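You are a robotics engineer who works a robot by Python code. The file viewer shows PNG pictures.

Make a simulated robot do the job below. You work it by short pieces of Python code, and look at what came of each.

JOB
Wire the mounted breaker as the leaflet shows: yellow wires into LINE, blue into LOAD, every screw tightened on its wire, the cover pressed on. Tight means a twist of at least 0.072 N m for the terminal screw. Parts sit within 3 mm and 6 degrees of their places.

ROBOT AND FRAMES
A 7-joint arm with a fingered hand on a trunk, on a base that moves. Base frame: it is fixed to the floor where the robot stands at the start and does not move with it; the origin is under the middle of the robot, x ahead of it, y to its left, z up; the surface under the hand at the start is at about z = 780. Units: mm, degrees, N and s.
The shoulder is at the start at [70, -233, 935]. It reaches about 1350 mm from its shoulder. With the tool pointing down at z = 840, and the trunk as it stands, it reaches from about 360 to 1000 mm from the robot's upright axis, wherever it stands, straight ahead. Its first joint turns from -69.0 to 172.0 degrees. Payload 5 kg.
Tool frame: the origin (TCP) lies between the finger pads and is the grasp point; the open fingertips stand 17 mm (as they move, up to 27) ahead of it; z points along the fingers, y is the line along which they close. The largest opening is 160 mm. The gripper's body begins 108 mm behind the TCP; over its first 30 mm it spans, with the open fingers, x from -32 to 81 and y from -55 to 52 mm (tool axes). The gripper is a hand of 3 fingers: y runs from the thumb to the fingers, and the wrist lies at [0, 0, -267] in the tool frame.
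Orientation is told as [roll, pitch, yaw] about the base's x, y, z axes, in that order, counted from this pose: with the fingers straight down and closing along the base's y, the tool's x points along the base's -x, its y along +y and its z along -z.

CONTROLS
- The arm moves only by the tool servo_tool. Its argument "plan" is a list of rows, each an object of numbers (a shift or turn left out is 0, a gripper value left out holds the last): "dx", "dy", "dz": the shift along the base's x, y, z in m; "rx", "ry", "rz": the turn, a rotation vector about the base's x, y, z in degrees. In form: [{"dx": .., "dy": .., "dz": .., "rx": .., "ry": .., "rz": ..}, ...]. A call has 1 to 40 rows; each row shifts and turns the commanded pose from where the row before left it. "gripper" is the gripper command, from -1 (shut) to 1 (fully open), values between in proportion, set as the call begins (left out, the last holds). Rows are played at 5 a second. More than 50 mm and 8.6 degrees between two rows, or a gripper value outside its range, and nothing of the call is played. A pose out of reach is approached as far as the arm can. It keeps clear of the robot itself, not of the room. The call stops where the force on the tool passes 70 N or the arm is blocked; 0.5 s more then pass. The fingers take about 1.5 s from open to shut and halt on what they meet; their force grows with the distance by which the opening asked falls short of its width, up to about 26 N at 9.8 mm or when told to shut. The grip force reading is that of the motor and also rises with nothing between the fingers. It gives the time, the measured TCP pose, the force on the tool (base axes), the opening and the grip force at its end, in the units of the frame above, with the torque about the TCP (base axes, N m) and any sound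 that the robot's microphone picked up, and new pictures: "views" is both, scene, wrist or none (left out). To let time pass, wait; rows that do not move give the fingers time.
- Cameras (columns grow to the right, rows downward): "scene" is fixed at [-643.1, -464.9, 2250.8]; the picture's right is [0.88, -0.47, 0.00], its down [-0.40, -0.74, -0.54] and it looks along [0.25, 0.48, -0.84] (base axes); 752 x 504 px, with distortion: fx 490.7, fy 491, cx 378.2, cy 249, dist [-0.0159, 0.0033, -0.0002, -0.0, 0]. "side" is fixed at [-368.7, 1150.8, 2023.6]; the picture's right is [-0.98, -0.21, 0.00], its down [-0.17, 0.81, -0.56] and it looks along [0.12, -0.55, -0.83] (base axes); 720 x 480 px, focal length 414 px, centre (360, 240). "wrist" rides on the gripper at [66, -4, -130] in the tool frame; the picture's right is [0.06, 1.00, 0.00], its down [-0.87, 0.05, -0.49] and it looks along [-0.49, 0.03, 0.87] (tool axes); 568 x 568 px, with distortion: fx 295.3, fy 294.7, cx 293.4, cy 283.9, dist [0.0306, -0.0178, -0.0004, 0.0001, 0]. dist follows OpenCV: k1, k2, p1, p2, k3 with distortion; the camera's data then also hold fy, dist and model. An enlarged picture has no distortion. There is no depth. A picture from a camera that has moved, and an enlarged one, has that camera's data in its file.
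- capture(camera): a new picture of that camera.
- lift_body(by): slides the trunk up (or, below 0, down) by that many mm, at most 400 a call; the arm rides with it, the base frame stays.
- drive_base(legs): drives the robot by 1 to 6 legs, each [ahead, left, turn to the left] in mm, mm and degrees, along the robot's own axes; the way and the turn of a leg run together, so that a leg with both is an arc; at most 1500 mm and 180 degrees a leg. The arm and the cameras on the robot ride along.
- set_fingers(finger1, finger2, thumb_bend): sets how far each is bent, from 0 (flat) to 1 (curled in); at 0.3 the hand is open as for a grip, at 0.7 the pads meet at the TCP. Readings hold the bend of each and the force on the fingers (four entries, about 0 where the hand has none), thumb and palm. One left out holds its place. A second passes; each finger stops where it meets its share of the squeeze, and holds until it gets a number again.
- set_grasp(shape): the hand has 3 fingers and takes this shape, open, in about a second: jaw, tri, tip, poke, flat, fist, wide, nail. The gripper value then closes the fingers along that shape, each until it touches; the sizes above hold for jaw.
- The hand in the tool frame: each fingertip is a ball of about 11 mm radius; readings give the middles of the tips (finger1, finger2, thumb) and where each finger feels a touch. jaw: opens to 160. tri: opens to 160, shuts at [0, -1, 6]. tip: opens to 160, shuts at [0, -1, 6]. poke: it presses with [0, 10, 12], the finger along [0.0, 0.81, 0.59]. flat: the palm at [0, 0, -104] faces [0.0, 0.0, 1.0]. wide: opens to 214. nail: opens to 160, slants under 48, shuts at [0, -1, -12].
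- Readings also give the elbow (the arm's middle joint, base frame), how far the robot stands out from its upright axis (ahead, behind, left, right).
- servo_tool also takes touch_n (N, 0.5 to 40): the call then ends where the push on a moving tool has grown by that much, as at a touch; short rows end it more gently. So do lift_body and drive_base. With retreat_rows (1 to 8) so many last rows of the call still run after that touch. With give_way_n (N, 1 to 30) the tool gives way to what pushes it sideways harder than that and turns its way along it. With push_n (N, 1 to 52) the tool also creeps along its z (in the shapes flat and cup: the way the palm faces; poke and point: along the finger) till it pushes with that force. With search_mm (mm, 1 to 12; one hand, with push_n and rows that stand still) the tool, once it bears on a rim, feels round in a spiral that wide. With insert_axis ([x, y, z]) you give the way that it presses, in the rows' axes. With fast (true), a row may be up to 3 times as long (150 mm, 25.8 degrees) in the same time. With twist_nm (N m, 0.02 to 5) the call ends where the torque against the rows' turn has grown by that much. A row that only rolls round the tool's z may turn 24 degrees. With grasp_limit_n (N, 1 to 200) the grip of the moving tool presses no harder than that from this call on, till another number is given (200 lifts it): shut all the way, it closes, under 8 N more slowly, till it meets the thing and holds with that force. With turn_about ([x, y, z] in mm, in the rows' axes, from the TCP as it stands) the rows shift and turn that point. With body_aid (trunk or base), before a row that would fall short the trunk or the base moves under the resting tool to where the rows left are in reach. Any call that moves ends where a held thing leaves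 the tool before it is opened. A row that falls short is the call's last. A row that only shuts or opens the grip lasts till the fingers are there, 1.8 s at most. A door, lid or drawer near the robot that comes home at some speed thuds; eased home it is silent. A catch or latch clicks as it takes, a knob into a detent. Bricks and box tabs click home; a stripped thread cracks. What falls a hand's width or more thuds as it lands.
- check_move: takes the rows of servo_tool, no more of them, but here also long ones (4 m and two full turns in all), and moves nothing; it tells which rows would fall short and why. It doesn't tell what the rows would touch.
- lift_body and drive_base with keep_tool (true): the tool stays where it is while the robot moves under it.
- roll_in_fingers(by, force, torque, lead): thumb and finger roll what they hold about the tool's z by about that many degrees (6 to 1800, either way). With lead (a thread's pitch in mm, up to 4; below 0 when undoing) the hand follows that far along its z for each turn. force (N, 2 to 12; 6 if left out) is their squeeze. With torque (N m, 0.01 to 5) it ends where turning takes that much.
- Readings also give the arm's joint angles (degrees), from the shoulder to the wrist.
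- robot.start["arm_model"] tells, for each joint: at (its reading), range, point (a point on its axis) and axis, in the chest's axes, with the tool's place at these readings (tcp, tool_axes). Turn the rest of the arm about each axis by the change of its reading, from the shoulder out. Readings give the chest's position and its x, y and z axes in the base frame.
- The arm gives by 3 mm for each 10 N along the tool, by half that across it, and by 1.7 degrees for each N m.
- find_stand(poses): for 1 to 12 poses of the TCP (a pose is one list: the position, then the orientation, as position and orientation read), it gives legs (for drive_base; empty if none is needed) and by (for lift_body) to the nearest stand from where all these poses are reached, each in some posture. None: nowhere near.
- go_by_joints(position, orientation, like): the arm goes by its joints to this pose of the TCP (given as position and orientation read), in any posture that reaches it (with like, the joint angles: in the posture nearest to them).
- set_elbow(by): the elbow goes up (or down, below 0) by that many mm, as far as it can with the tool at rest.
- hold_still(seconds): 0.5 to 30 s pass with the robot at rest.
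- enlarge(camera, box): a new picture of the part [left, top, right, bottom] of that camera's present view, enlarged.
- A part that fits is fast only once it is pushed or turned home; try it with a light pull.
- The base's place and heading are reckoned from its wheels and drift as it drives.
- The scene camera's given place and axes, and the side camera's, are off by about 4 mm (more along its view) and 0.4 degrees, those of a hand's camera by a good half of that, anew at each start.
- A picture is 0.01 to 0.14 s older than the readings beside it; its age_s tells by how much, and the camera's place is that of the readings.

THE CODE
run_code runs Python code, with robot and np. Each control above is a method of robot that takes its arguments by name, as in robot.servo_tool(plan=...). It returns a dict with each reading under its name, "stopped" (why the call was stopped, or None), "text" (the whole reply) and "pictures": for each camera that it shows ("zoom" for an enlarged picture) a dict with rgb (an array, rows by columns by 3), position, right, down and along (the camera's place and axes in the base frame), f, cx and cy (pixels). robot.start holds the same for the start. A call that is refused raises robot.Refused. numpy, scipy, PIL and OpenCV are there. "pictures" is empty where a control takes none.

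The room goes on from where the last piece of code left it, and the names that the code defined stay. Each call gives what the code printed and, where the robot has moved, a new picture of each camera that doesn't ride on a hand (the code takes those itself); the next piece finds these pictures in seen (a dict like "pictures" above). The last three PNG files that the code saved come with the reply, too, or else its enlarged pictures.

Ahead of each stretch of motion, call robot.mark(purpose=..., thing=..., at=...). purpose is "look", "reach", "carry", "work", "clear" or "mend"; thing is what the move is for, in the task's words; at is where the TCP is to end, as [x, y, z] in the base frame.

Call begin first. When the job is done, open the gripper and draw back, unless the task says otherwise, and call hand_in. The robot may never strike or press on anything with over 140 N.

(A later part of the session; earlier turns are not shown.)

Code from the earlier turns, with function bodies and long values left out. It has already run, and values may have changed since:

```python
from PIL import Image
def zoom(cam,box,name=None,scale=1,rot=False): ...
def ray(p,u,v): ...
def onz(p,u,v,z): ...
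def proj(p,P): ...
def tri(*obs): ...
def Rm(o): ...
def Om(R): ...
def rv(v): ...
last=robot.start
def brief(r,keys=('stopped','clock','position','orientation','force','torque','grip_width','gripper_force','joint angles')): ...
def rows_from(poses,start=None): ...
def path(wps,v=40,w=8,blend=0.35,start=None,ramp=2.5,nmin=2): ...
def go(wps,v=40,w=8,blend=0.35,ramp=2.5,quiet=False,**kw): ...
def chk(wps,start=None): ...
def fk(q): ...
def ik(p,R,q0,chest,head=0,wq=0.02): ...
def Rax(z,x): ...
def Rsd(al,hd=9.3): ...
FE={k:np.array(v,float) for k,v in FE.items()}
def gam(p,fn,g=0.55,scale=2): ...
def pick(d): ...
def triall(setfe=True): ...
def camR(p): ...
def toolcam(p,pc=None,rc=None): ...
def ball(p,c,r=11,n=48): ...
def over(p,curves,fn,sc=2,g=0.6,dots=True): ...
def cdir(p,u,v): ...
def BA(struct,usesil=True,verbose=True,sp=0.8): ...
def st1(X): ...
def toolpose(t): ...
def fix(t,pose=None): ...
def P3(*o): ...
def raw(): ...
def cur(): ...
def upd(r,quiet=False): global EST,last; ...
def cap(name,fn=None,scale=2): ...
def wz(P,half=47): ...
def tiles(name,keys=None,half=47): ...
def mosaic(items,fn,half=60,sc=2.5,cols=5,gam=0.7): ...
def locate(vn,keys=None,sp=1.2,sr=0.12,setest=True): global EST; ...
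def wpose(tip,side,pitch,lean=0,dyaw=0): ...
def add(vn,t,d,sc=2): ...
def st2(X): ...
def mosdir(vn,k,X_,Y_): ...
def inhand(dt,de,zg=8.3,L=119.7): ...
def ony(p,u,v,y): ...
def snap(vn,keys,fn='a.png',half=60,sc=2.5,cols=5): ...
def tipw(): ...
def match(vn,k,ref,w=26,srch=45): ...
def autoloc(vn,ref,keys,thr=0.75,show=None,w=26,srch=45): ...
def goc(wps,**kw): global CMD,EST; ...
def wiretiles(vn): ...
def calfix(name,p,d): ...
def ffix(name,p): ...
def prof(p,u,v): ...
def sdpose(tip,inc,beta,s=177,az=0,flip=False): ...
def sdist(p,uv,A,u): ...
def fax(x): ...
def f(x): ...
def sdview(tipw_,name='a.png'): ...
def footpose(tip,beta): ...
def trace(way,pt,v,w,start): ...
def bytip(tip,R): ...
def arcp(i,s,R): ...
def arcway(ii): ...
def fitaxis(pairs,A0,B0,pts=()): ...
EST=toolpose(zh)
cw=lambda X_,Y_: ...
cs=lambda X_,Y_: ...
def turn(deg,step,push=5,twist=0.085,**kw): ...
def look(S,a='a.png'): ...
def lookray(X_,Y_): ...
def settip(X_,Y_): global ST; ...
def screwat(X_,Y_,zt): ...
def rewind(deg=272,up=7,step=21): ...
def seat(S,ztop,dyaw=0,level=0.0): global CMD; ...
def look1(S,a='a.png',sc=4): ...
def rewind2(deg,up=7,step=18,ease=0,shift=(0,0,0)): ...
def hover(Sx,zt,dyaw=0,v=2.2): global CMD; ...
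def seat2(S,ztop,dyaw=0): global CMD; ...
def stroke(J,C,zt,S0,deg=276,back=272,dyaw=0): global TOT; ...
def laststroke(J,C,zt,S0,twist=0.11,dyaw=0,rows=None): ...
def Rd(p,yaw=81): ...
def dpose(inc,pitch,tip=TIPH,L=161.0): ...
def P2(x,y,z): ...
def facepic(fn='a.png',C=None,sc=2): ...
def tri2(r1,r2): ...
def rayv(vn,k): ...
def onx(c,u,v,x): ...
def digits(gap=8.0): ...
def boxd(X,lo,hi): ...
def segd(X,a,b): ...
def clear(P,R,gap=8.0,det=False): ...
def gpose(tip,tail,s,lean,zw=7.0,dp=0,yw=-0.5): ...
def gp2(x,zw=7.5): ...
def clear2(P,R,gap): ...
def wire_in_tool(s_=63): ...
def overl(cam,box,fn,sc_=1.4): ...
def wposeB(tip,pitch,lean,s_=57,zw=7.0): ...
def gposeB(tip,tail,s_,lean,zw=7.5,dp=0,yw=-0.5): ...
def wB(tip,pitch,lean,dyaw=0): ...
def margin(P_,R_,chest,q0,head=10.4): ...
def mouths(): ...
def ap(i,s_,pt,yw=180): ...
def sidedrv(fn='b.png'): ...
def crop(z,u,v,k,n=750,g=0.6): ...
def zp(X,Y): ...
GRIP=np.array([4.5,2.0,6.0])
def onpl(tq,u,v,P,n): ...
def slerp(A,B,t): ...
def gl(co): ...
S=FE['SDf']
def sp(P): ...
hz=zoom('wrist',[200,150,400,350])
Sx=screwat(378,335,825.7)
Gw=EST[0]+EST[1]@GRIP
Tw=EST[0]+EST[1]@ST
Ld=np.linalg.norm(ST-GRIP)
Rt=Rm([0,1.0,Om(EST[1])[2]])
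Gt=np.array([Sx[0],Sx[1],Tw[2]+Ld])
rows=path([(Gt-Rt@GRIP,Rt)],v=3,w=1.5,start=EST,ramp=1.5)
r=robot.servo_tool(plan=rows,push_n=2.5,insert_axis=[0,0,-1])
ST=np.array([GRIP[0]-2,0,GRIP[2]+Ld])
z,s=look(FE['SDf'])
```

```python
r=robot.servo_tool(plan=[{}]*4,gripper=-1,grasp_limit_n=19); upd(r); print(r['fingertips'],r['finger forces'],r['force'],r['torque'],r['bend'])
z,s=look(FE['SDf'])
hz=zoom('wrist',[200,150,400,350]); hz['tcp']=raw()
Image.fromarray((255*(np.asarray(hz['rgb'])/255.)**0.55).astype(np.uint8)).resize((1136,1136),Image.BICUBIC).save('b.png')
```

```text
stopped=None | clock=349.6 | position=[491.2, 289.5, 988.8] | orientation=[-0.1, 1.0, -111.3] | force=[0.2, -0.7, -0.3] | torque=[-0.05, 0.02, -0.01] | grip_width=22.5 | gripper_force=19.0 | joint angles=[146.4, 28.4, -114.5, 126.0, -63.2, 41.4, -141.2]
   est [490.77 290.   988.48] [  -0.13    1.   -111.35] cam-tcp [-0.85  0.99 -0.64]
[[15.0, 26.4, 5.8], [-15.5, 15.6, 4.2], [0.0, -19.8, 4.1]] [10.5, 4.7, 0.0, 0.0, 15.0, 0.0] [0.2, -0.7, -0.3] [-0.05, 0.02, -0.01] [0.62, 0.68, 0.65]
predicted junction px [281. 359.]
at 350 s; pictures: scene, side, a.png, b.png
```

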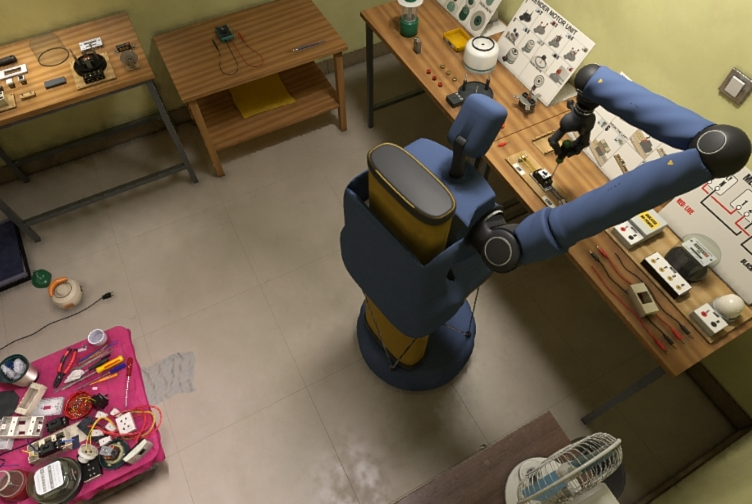

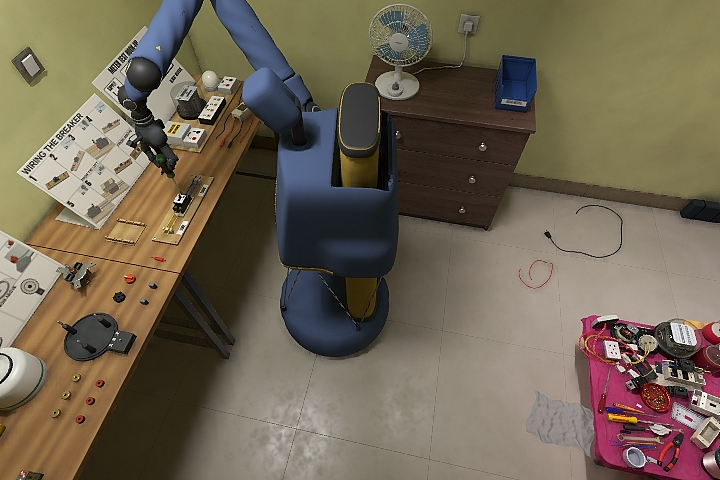

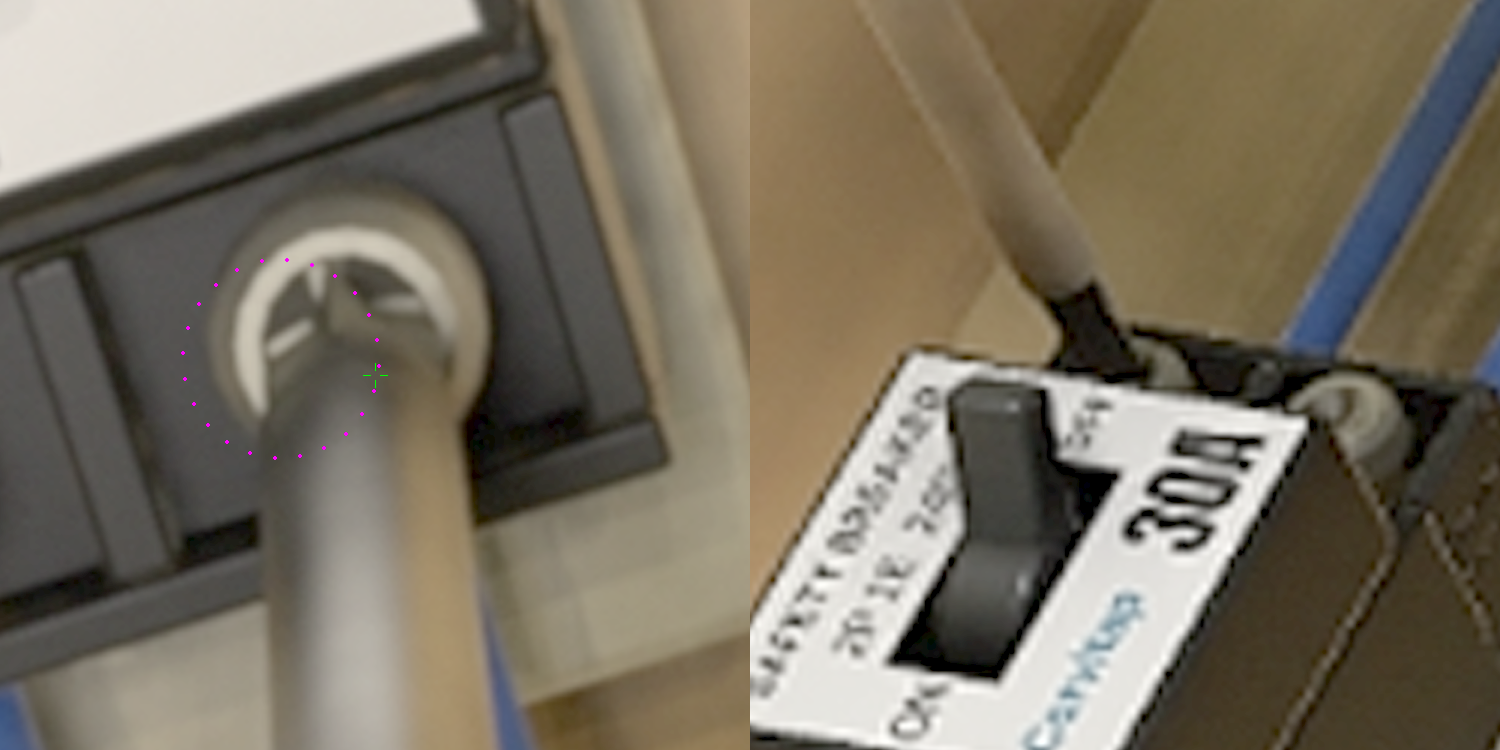

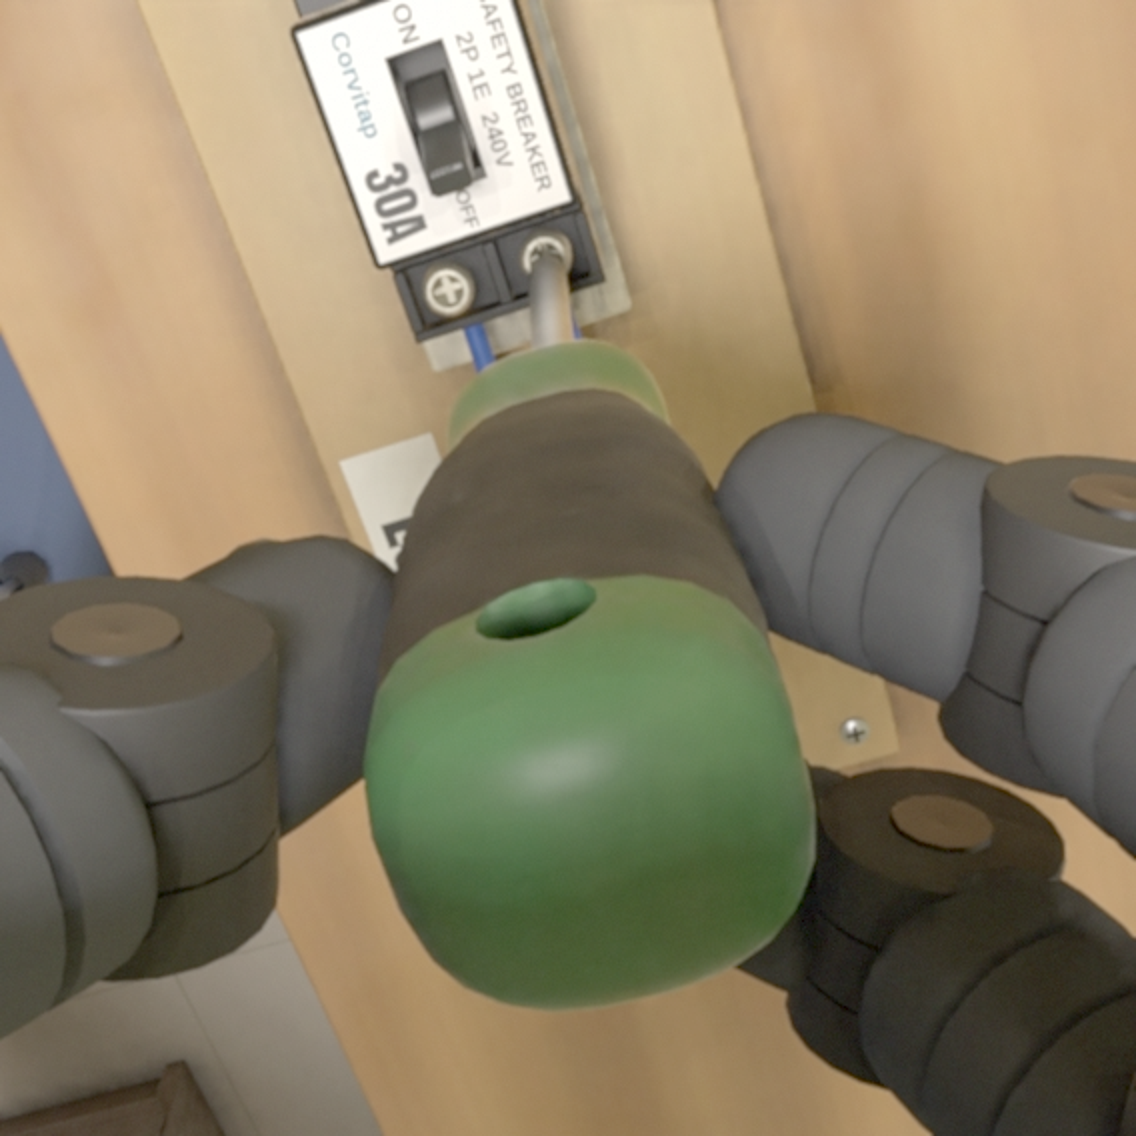

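```python
GRIP=np.array([4.8,2.3,5.0]); LZ=166.3
settip(363,448); Sx=screwat(345,335,825.7); print('screw',Sx,'grip',EST[0]+EST[1]@GRIP)
dv=EST[1]@(ST-GRIP); print('lean',np.degrees(np.arctan2(dv[:2],-dv[2])))
robot.mark(purpose='work',thing='far LOAD terminal screw',at=[float(v) for v in EST[0]])
TOT=0
r=turn(-276,7.0); TOT+=276; zt=825.7-276/360
print(r['text'][:300])
if not r['stopped']:
    r=rewind2(272,up=7,ease=0,step=21)
z=look1(np.array([S[0],S[1],zt])); print(TOT,zt)
```

```text
ST [ -0.14   3.   166.4 ] tip [494.21 291.61 822.1 ]
screw [494.11 293.07 825.7 ] grip [494.68 293.71 983.56]
lean [-0.17 -0.75]
stopped=None | clock=358.1 | position=[496.2, 287.5, 986.9] | orientation=[-0.1, 1.1, -27.3] | force=[-0.1, 0.0, 4.0] | torque=[0.04, 0.02, 0.03] | grip_width=21.7 | gripper_force=19.3 | joint angles=[129.3, 31.5, -93.7, 123.8, -84.7, 37.8, 130.8]
   est [496.09 287.87 987.76] [ -0.06   0.95 -27.33] cam-tcp [-0.22  0.73  1.72]
   turned 272.0 tip [495.06 291.59 821.38] [12.9, 5.1, 0.1, 0.0, 16.7, 0.1] []
clock: 358.1
position: [496.2, 287.5, 986.9]
orientation: [-0.1, 1.1, -27.3]
force: [-0.1, 0.0, 4.0]
torque: [0.04, 0.02, 0.03]
grip_width: 21.7
gripper_force: 19.3
shape: jaw
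bend: [0.63, 0.68, 0.65]
finger forces: [12.9, 5.1, 0.1, 0.0, 16.7, 0.1]
fingertips: [[15.0, 26.4, 5.8], [-15.0, 14.9, 5.4],
stopped=None | clock=362.0 | position=[491.2, 290.1, 992.1] | orientation=[-0.3, 0.7, -115.6] | force=[-0.5, 0.1, -1.8] | torque=[-0.03, -0.03, 0.0] | grip_width=21.8 | gripper_force=19.3 | joint angles=[148.4, 27.5, -117.0, 125.7, -60.8, 42.4, -136.7]
   est [491.05 290.5  992.08] [  -0.21    0.73 -115.68] cam-tcp [-0.3   0.8  -0.05]
[12.9, 4.1, 0.1, 0.1, 15.5, 0.1] [[15.0, 26.4, 5.8], [-15.0, 14.9, 5.4], [0.0, -19.8, 4.1]]
predicted junction px [364. 490.]
276 824.9333333333334
at 362 s; pictures: scene, side, a.png
```

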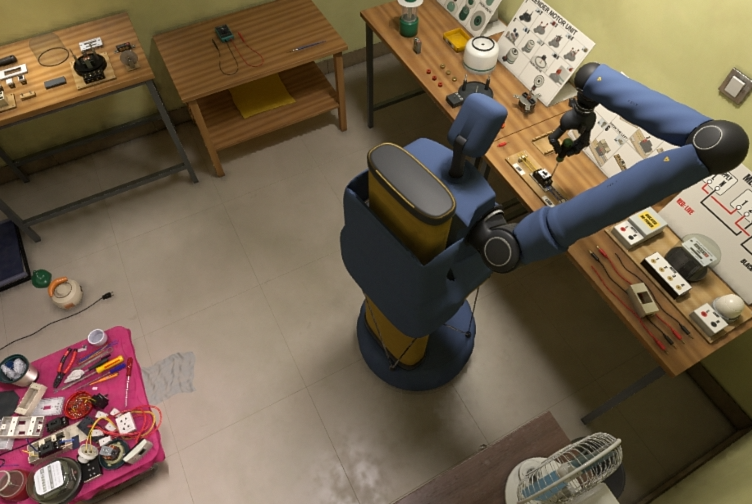

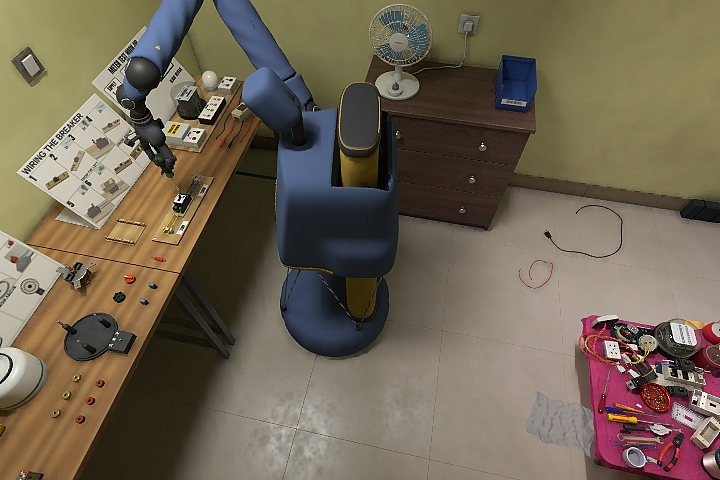

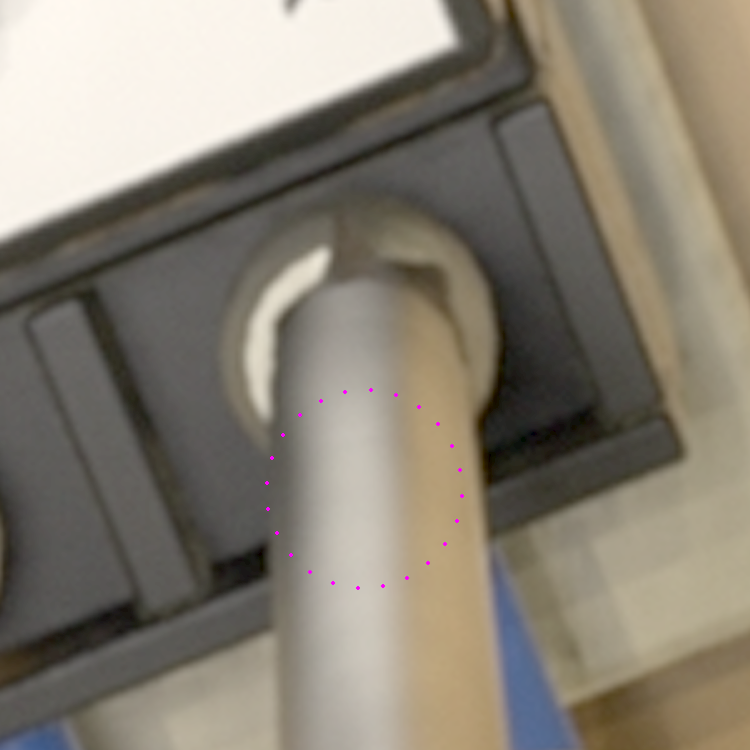

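```python
def stroke(J,C,zt,S0,deg=276,back=272,dyaw=0,up=8):
    global TOT
    settip(*J); Sx=screwat(*C,zt); print('screw',Sx)
    dep=seat2(Sx,zt,dyaw)
    if dep<2.0:
        look1(np.array([S0[0],S0[1],zt])); print('NOT SEATED'); return
    r=turn(-deg,7.0); TOT+=deg; zt2=zt-deg/360
    if r['stopped']:
        look1(np.array([S0[0],S0[1],zt2])); return r
    r=rewind2(back,up=up,ease=0,step=21)
    look1(np.array([S0[0],S0[1],zt2])); print('TOT',TOT,'top',zt2); return r
r=stroke((373,375),(355,348),824.93,S)
```

```text
ST [  3.8    3.03 166.4 ] tip [495.81 294.79 825.73]
screw [494.37 292.61 824.93]
stopped=stopped in row 8: the force on the tool changed by as much as was asked; the commanded pose now lies on the row's line, as far along as the tool got | clock=364.0 | position=[491.2, 287.2, 986.6] | orientation=[-0.5, 0.6, -115.8] | force=[0.4, -0.2, 0.6] | torque=[-0.06, -0.02, -0.04] | grip_width=21.8 | gripper_force=18.8 | joint angles=[148.0, 27.7, -116.9, 126.2, -60.8, 41.9, -136.2]
   est [490.93 288.2  987.1 ] [  -0.25    0.77 -115.86] cam-tcp [-0.53  2.    1.  ]
seated depth 4.2
stopped=None | clock=372.5 | position=[498.7, 286.8, 986.2] | orientation=[-0.2, 0.9, -31.7] | force=[0.3, -0.2, 4.8] | torque=[-0.02, 0.01, -0.01] | grip_width=21.3 | gripper_force=18.8 | joint angles=[130.3, 31.5, -95.2, 123.8, -83.4, 37.8, 135.1]
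   est [498.93 287.27 986.61] [  0.08   0.96 -31.78] cam-tcp [0.45 0.94 0.82]
   turned 271.3 tip [495.05 293.5  820.3 ] [13.7, 4.1, 0.0, 0.0, 16.6, 0.0] []
stopped=None | clock=376.2 | position=[489.2, 289.3, 992.6] | orientation=[-0.4, 0.8, -119.6] | force=[-1.0, 0.5, -0.6] | torque=[-0.01, -0.01, 0.02] | grip_width=21.1 | gripper_force=18.9 | joint angles=[150.1, 26.9, -118.9, 126.0, -58.5, 42.7, -132.1]
   est [489.16 289.69 992.98] [  -0.44    0.81 -119.7 ] cam-tcp [-0.07  0.78  0.75]
[13.4, 3.6, 0.0, 0.0, 15.5, 0.0] [[15.0, 26.4, 5.8], [-15.0, 14.9, 5.4], [0.0, -19.8, 4.1]]
predicted junction px [318. 432.]
TOT 552 top 824.1633333333333
at 376 s; pictures: scene, side, a.png
```

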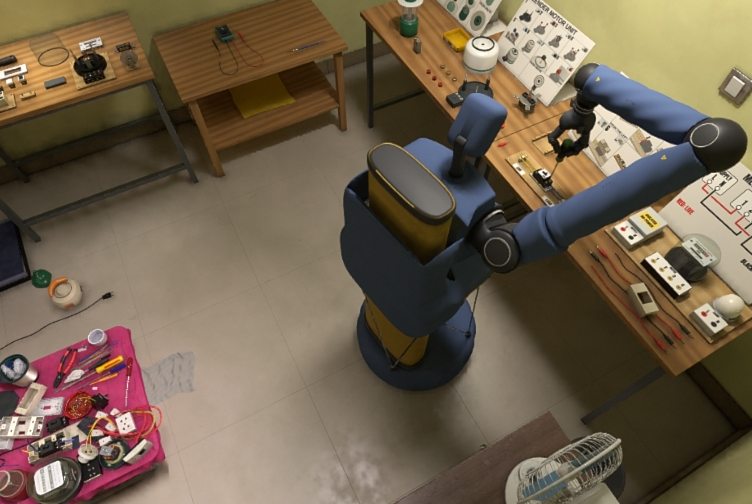

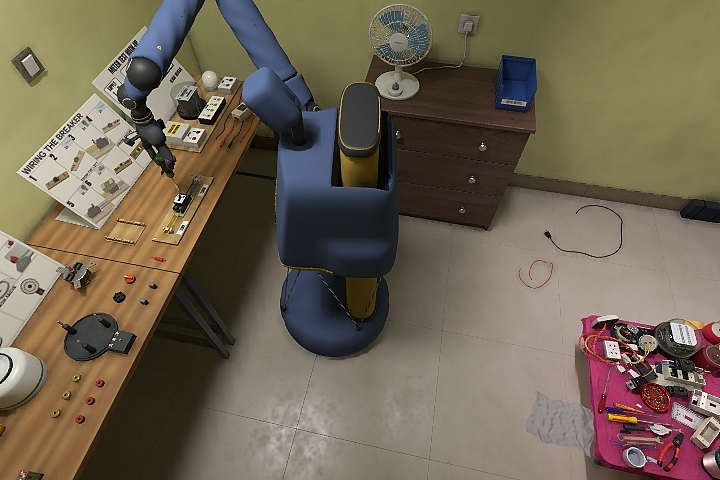

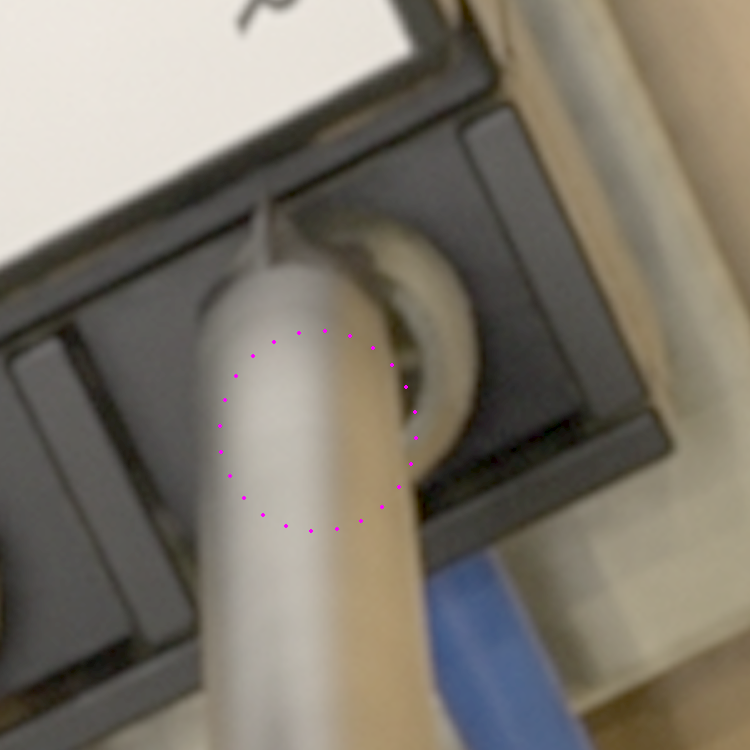

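```python
r=stroke((298,362),(338,366),824.16,S)
```

```text
ST [  6.12   2.19 166.4 ] tip [494.15 296.59 826.67]
screw [493.68 292.35 824.16]
stopped=stopped in row 9: the force on the tool changed by as much as was asked; the commanded pose now lies on the row's line, as far along as the tool got | clock=378.5 | position=[489.0, 284.0, 987.0] | orientation=[-0.4, 0.8, -119.3] | force=[0.2, -0.8, 1.3] | torque=[-0.02, -0.02, -0.02] | grip_width=21.1 | gripper_force=18.8 | joint angles=[149.7, 27.5, -119.0, 126.8, -58.5, 42.1, -132.3]
   est [488.65 284.76 987.34] [  -0.35    0.78 -119.49] cam-tcp [-0.71  1.52  0.69]
seated depth 3.1
stopped=None | clock=387.0 | position=[499.0, 284.9, 985.4] | orientation=[0.0, 1.0, -35.4] | force=[-0.1, 1.1, 3.8] | torque=[0.04, -0.03, 0.01] | grip_width=21.1 | gripper_force=19.1 | joint angles=[131.3, 31.7, -96.7, 124.0, -82.0, 38.0, 138.9]
   est [499.05 285.59 985.69] [ -0.01   0.98 -35.53] cam-tcp [0.11 1.38 0.59]
   turned 271.2 tip [493.02 292.56 819.42] [14.0, 4.1, 0.0, 0.1, 16.3, 0.0] []
stopped=None | clock=390.9 | position=[487.3, 286.7, 991.4] | orientation=[-0.3, 0.7, -123.8] | force=[0.2, 0.5, -1.3] | torque=[-0.03, 0.06, -0.01] | grip_width=20.8 | gripper_force=19.0 | joint angles=[149.2, 27.6, -117.5, 126.5, -59.9, 42.4, -127.8]
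   est [486.48 287.37 991.74] [  -0.32    0.8  -123.97] cam-tcp [-1.64  1.33  0.68]
[13.3, 3.7, 0.0, 0.0, 15.6, 0.0] [[15.0, 26.4, 5.8], [-15.1, 14.2, 4.8], [0.0, -19.8, 4.1]]
predicted junction px [283. 474.]
TOT 828 top 823.3933333333333
at 391 s; pictures: scene, side, a.png
```

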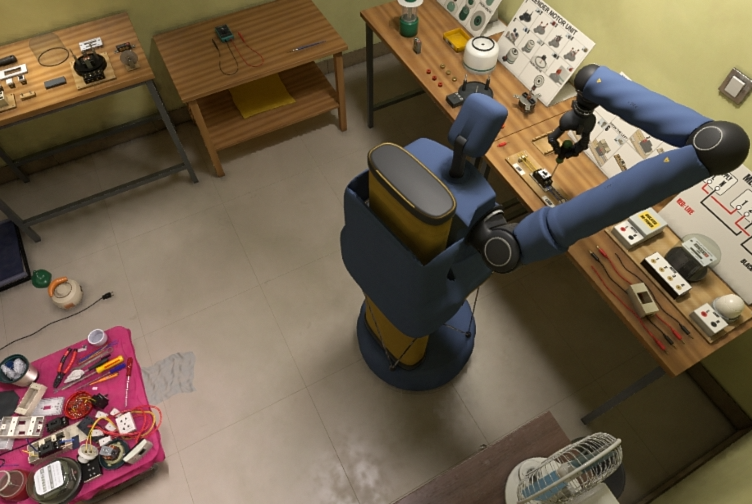

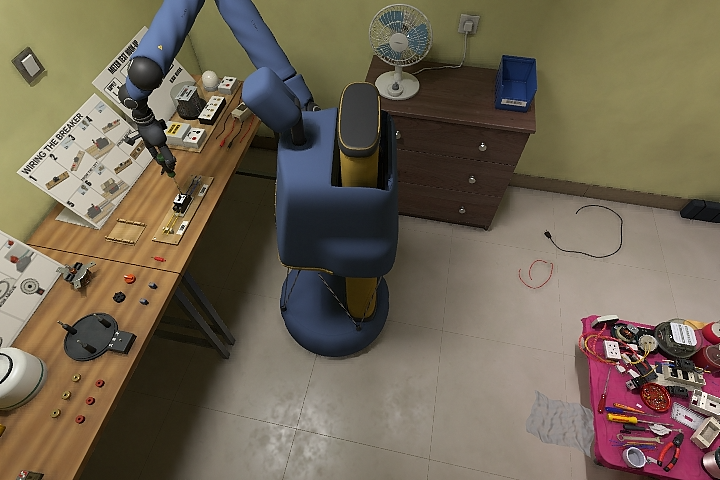

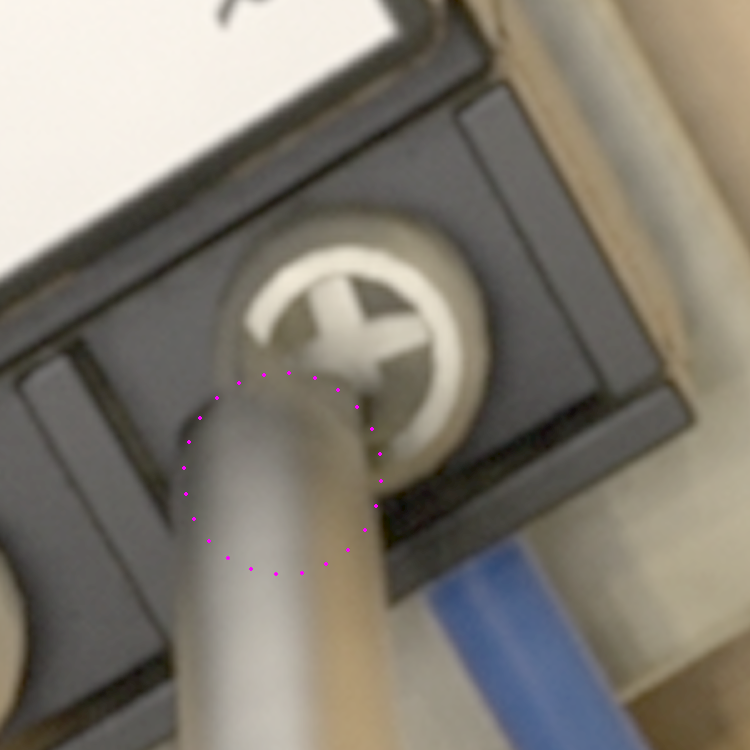

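```python
r=laststroke((277,491),(350,355),823.39,S)
```

```text
ST [  5.54   2.03 166.4 ] tip [491.79 293.26 825.42]
screw [494.27 292.52 823.39]
stopped=stopped in row 6: the force on the tool changed by as much as was asked; the commanded pose now lies on the row's line, as far along as the tool got | clock=392.7 | position=[488.9, 285.4, 988.4] | orientation=[-0.4, 0.8, -123.4] | force=[0.4, 0.9, 0.6] | torque=[0.06, 0.01, 0.01] | grip_width=21.5 | gripper_force=19.5 | joint angles=[148.9, 27.7, -117.7, 126.4, -60.0, 42.1, -128.6]
   est [489.07 286.12 988.53] [  -0.39    0.81 -123.45] cam-tcp [0.33 1.44 0.26]
seated depth 1.2
predicted junction px [355. 462.]
NOT SEATED
at 393 s; pictures: scene, side, a.png
```

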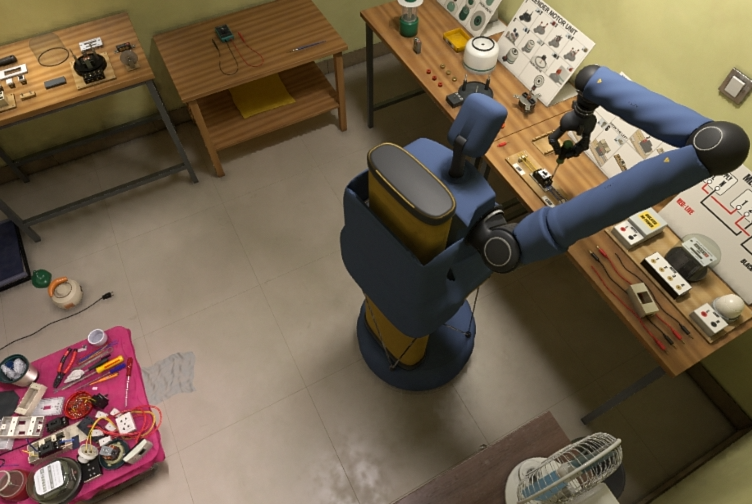

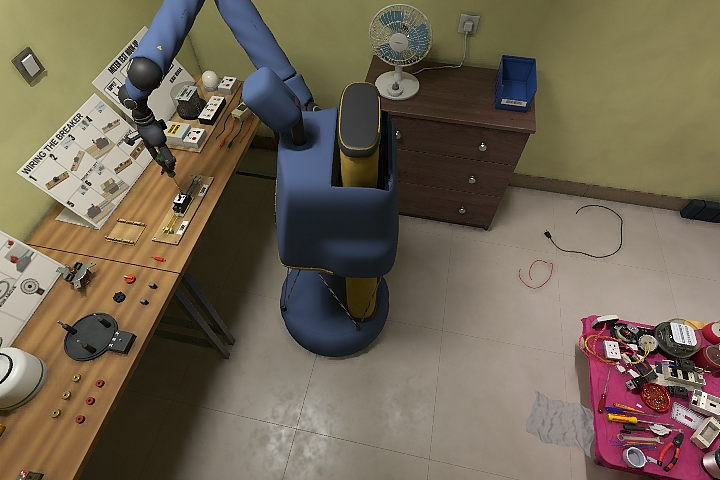

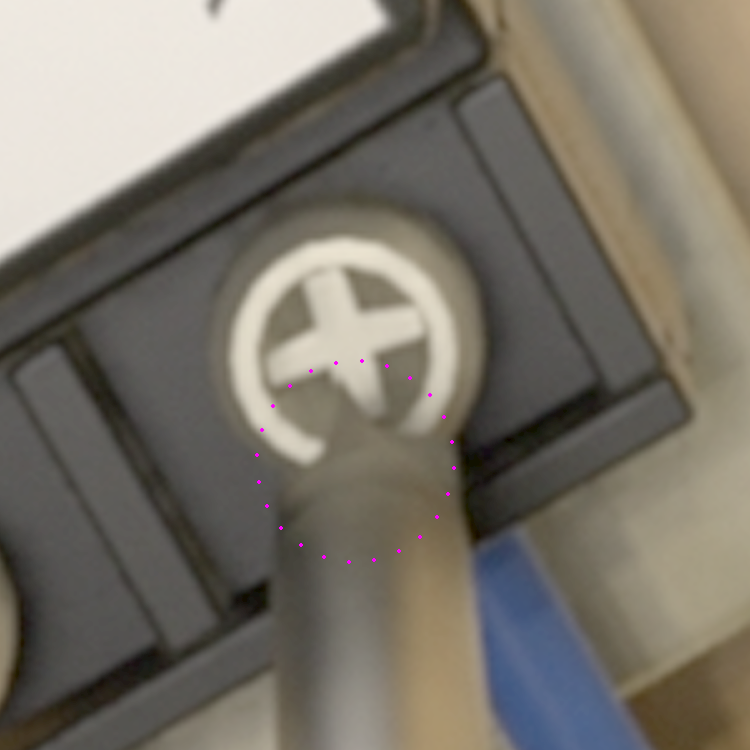

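```python
robot.mark(purpose='mend',thing='far LOAD terminal screw',at=[float(v) for v in EST[0]+[0,0,4]])
CMD=EST; xt=EST[1][:,0]
r=goc([(EST[0]+[0,0,3.5],EST[1]),(EST[0]+[0,0,4.5]+1.5*xt*[1,1,0],EST[1])],v=2.5,ramp=1.2,blend=0.3)
print(r['fingertips'],r['finger forces'],EST[0]+EST[1]@ST)
z,s=look(np.array([S[0],S[1],823.4]))
```

```text
stopped=None | clock=393.7 | position=[490.0, 285.8, 993.4] | orientation=[-0.4, 0.8, -123.4] | force=[0.2, -0.6, -1.6] | torque=[0.01, -0.01, 0.02] | grip_width=21.5 | gripper_force=19.4 | joint angles=[149.2, 27.7, -117.6, 126.0, -60.3, 42.7, -128.9]
   est [490.   286.18 993.95] [  -0.39    0.76 -123.43] cam-tcp [-0.    0.75  1.11]
[[15.0, 26.4, 5.8], [-15.1, 14.2, 4.8], [0.0, -19.8, 4.1]] [13.2, 4.0, 0.0, 0.1, 16.0, 0.0] [495.02 292.16 827.63]
predicted junction px [378. 483.]
at 394 s; pictures: scene, side, a.png
```

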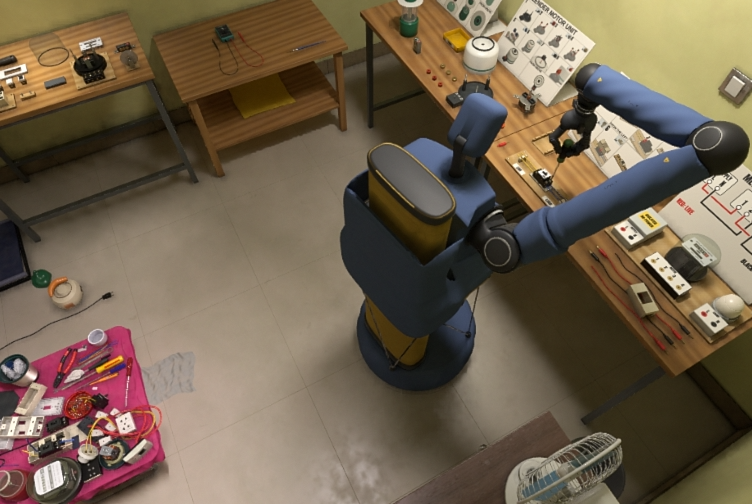

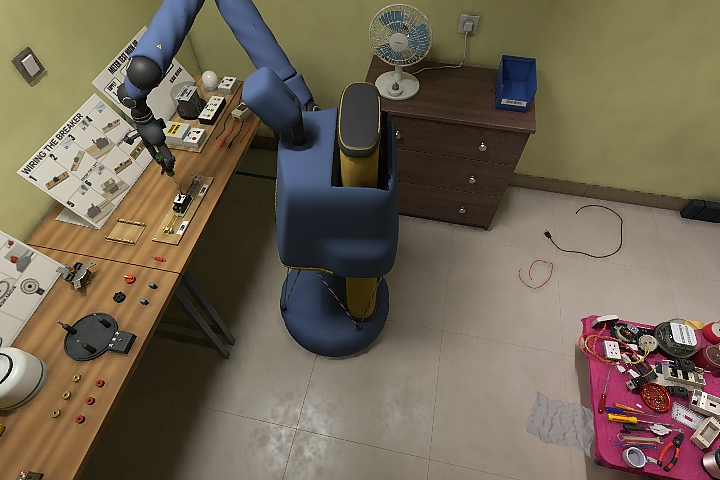

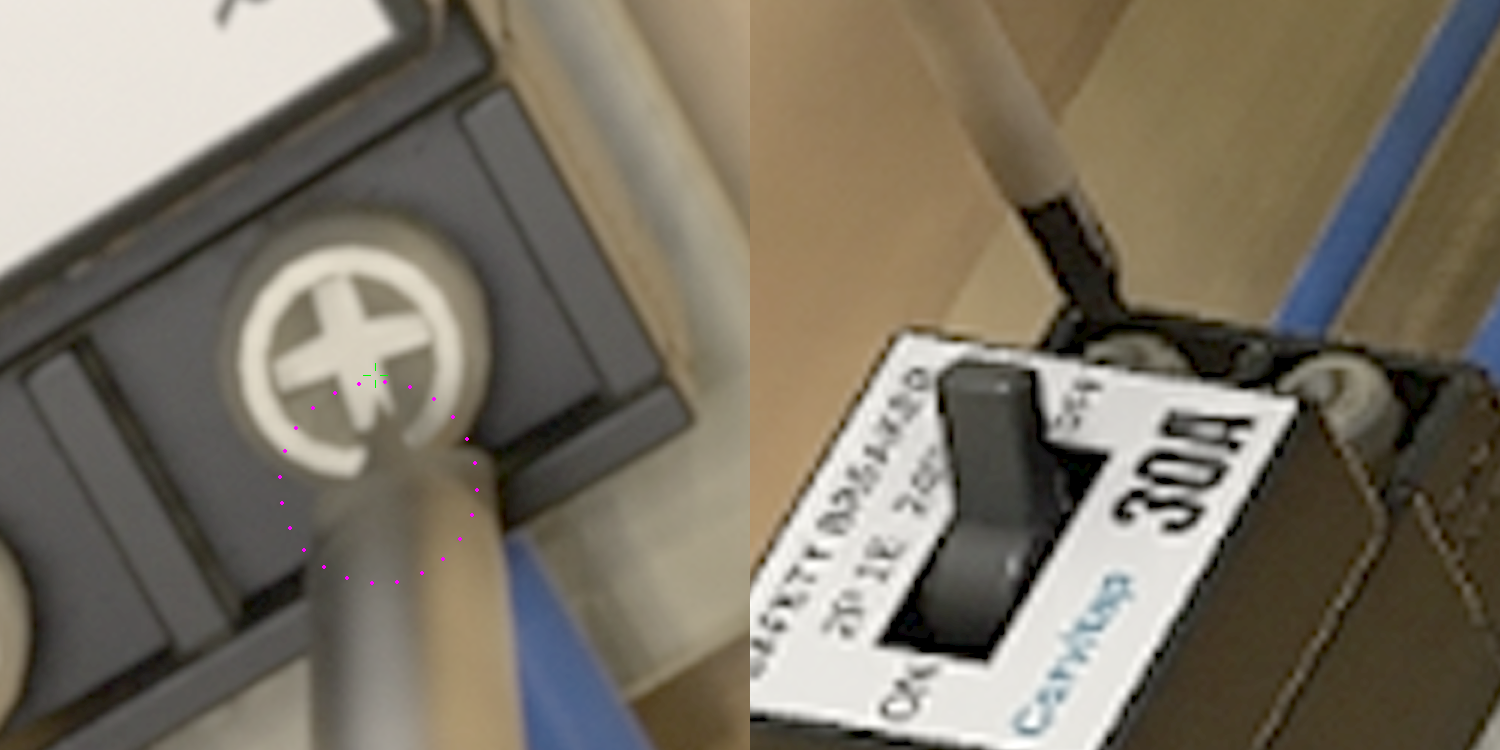

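```python
robot.mark(purpose='work',thing='far LOAD terminal screw',at=[float(v) for v in EST[0]+[1,3,-8]])
r=laststroke((407,577),(350,358),823.39,S)
```

```text
ST [  2.42   3.23 166.4 ] tip [494.3  288.89 827.58]
screw [494.21 292.44 823.39]
stopped=stopped in row 9: the force on the tool changed by as much as was asked; the commanded pose now lies on the row's line, as far along as the tool got | clock=396.1 | position=[490.1, 289.3, 986.4] | orientation=[-0.4, 0.8, -123.4] | force=[0.0, 1.4, 0.0] | torque=[-0.01, 0.0, 0.01] | grip_width=21.5 | gripper_force=19.4 | joint angles=[148.4, 27.5, -117.4, 126.3, -60.0, 41.8, -128.3]
   est [489.73 289.35 986.07] [  -0.46    0.73 -123.49] cam-tcp [-0.74  0.1  -0.65]
seated depth 3.7
stopped=stopped in row 38: the torque grew by the amount asked; the commanded pose is now the measured one | clock=405.2 | position=[498.1, 288.5, 985.2] | orientation=[-0.2, 1.0, -34.9] | force=[-0.8, 0.4, 2.0] | torque=[-0.02, -0.01, 0.07] | grip_width=21.4 | gripper_force=18.6 | joint angles=[130.6, 31.4, -95.7, 123.9, -82.8, 38.0, 138.6]
   est [497.44 288.03 985.63] [ -0.15   1.09 -34.91] cam-tcp [-1.31 -0.94  0.86]
turned 271.4176312542728
clock: 405.2
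position: [498.1, 288.5, 985.2]
orientation: [-0.2, 1.0, -34.9]
force: [-0.8, 0.4, 2.0]
torque: [-0.02, -0.01, 0.07]
grip_width: 21.4
gripper_force: 18.6
shape: jaw
bend: [0.63, 0.69, 0.65]
finger forces: [14.5, 3.4, 0.0, 0.0, 16.5, 0.0]
fingertips: [[15.0, 26.4, 5.8], [-15.1, 14.2, 4.8], [0.0, -19.8, 4.1]]
touch: [[12.7, 18.8, 5.2], [-8.4, 10.3, 4.5], [2.6, -11.6, 4.0]]
joint angles: [130.6, 31.4, -95.7
predicted junction px [425. 415.]
at 405 s; pictures: scene, side, a.png
```

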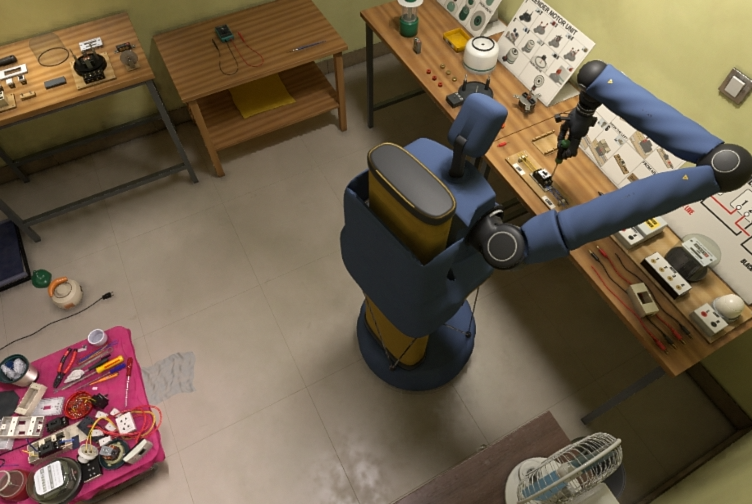

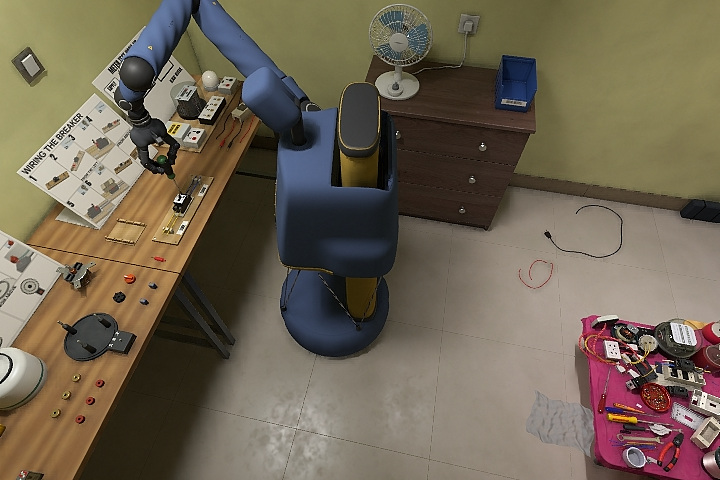

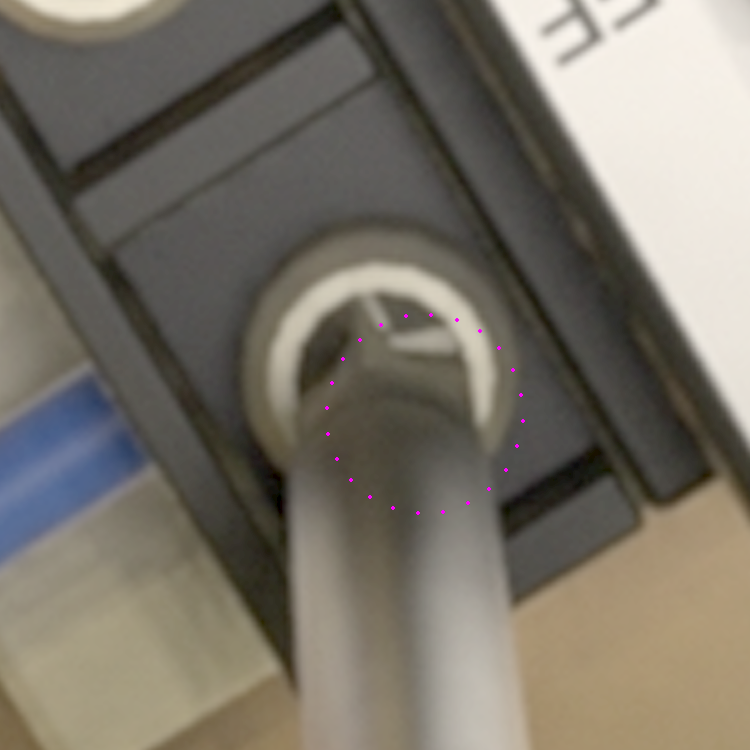

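```python
S=FE['SDn'].copy()
robot.mark(purpose='carry',thing='screwdriver to near LOAD terminal screw',at=[float(v) for v in EST[0]+[-26,0,11]])
ST=np.array([2.0,2.5,166.4])
r=rewind2(286,up=9,ease=4,step=21,shift=(-18,-0.5,2.5))
print('tip',EST[0]+EST[1]@ST)
z,s=look(S)
```

```text
stopped=None | clock=409.5 | position=[472.3, 288.9, 996.8] | orientation=[-0.3, 0.9, -109.3] | force=[0.4, 0.6, 0.4] | torque=[0.01, 0.01, 0.02] | grip_width=21.1 | gripper_force=19.2 | joint angles=[151.4, 27.1, -118.5, 127.6, -57.2, 43.5, -140.2]
   est [472.4  290.1  996.65] [  -0.28    0.87 -109.4 ] cam-tcp [ 0.21  2.41 -0.31]
[14.1, 3.1, 0.1, 0.0, 15.6, 0.0] [[15.0, 26.4, 5.8], [-15.1, 14.2, 4.8], [0.0, -19.8, 4.1]]
tip [475.49 293.82 830.29]
predicted junction px [325. 445.]
at 410 s; pictures: scene, side, a.png
```

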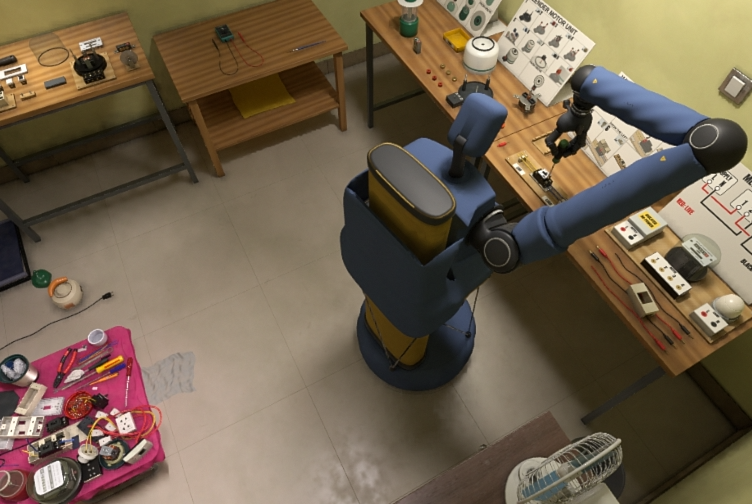

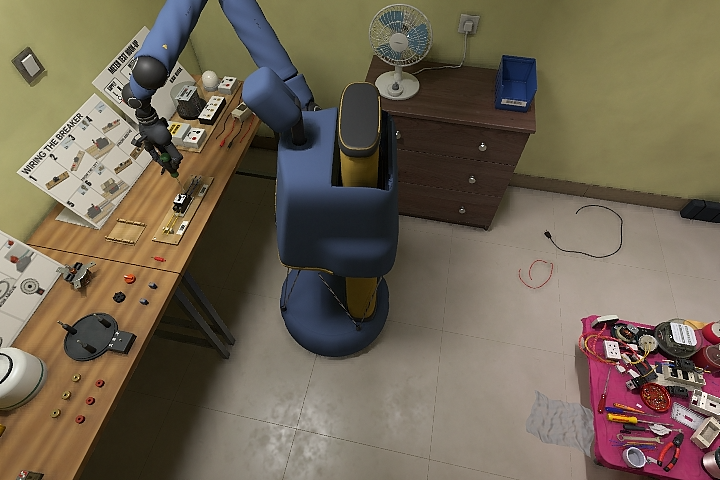

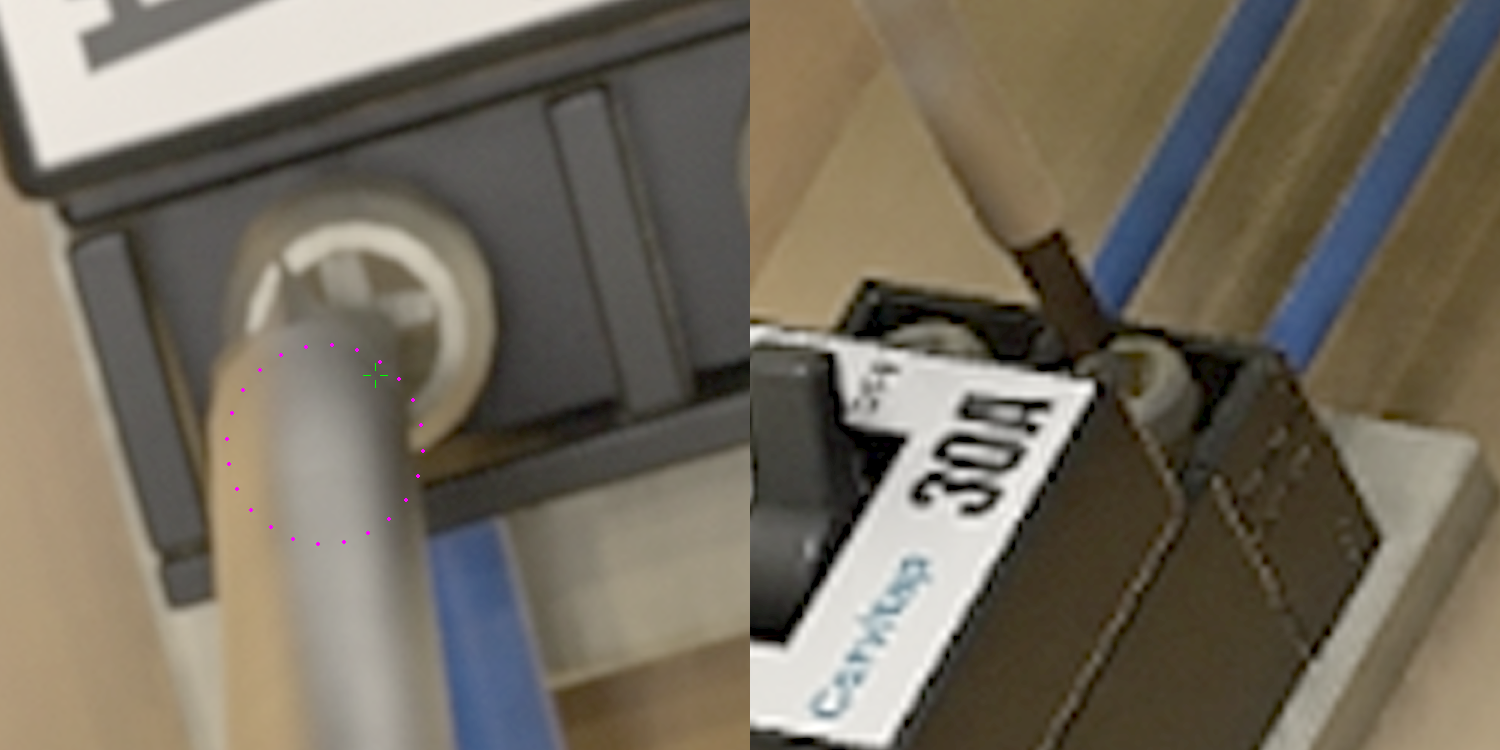

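```python
robot.mark(purpose='work',thing='near LOAD terminal screw',at=[float(v) for v in EST[0]+[1,-2,-8]])
TOT=0
r=stroke((310,422),(357,332),825.7,S,up=8.5)
```

```text
ST [  2.75   1.93 166.4 ] tip [475.2  294.71 830.3 ]
screw [476.49 293.04 825.7 ]
stopped=stopped in row 8: the force on the tool changed by as much as was asked; the commanded pose now lies on the row's line, as far along as the tool got | clock=411.7 | position=[473.9, 287.3, 986.3] | orientation=[-0.4, 0.9, -109.1] | force=[0.9, 0.4, 1.0] | torque=[-0.01, -0.02, 0.01] | grip_width=21.1 | gripper_force=19.8 | joint angles=[150.7, 27.3, -118.7, 128.2, -57.0, 42.5, -140.4]
   est [473.62 287.22 986.87] [  -0.35    0.91 -109.07] cam-tcp [-0.56 -0.17  1.15]
seated depth 5.2
stopped=None | clock=420.1 | position=[480.3, 288.1, 985.9] | orientation=[-0.1, 0.9, -25.2] | force=[0.0, 0.7, 4.9] | torque=[0.03, 0.0, 0.0] | grip_width=21.1 | gripper_force=18.8 | joint angles=[132.8, 31.2, -97.0, 125.9, -80.0, 39.1, 131.7]
   est [480.4  288.35 986.73] [  0.02   0.83 -25.25] cam-tcp [0.2  0.51 1.66]
   turned 272.1 tip [476.58 292.35 820.39] [15.0, 3.1, 0.1, 0.1, 16.4, 0.0] []
stopped=None | clock=423.9 | position=[472.8, 288.5, 992.2] | orientation=[-0.3, 1.0, -113.3] | force=[0.5, -0.4, -0.7] | torque=[-0.03, 0.02, -0.02] | grip_width=20.5 | gripper_force=18.5 | joint angles=[150.0, 27.7, -116.9, 127.8, -58.9, 42.9, -136.3]
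   est [472.02 288.82 992.91] [  -0.27    0.94 -113.42] cam-tcp [-1.56  0.64  1.42]
[14.8, 2.3, 0.1, 0.0, 15.6, 0.0] [[15.0, 26.4, 5.8], [-15.1, 14.2, 4.8], [0.0, -19.8, 4.1]]
predicted junction px [319. 446.]
TOT 276 top 824.9333333333334
at 424 s; pictures: scene, side, a.png
```

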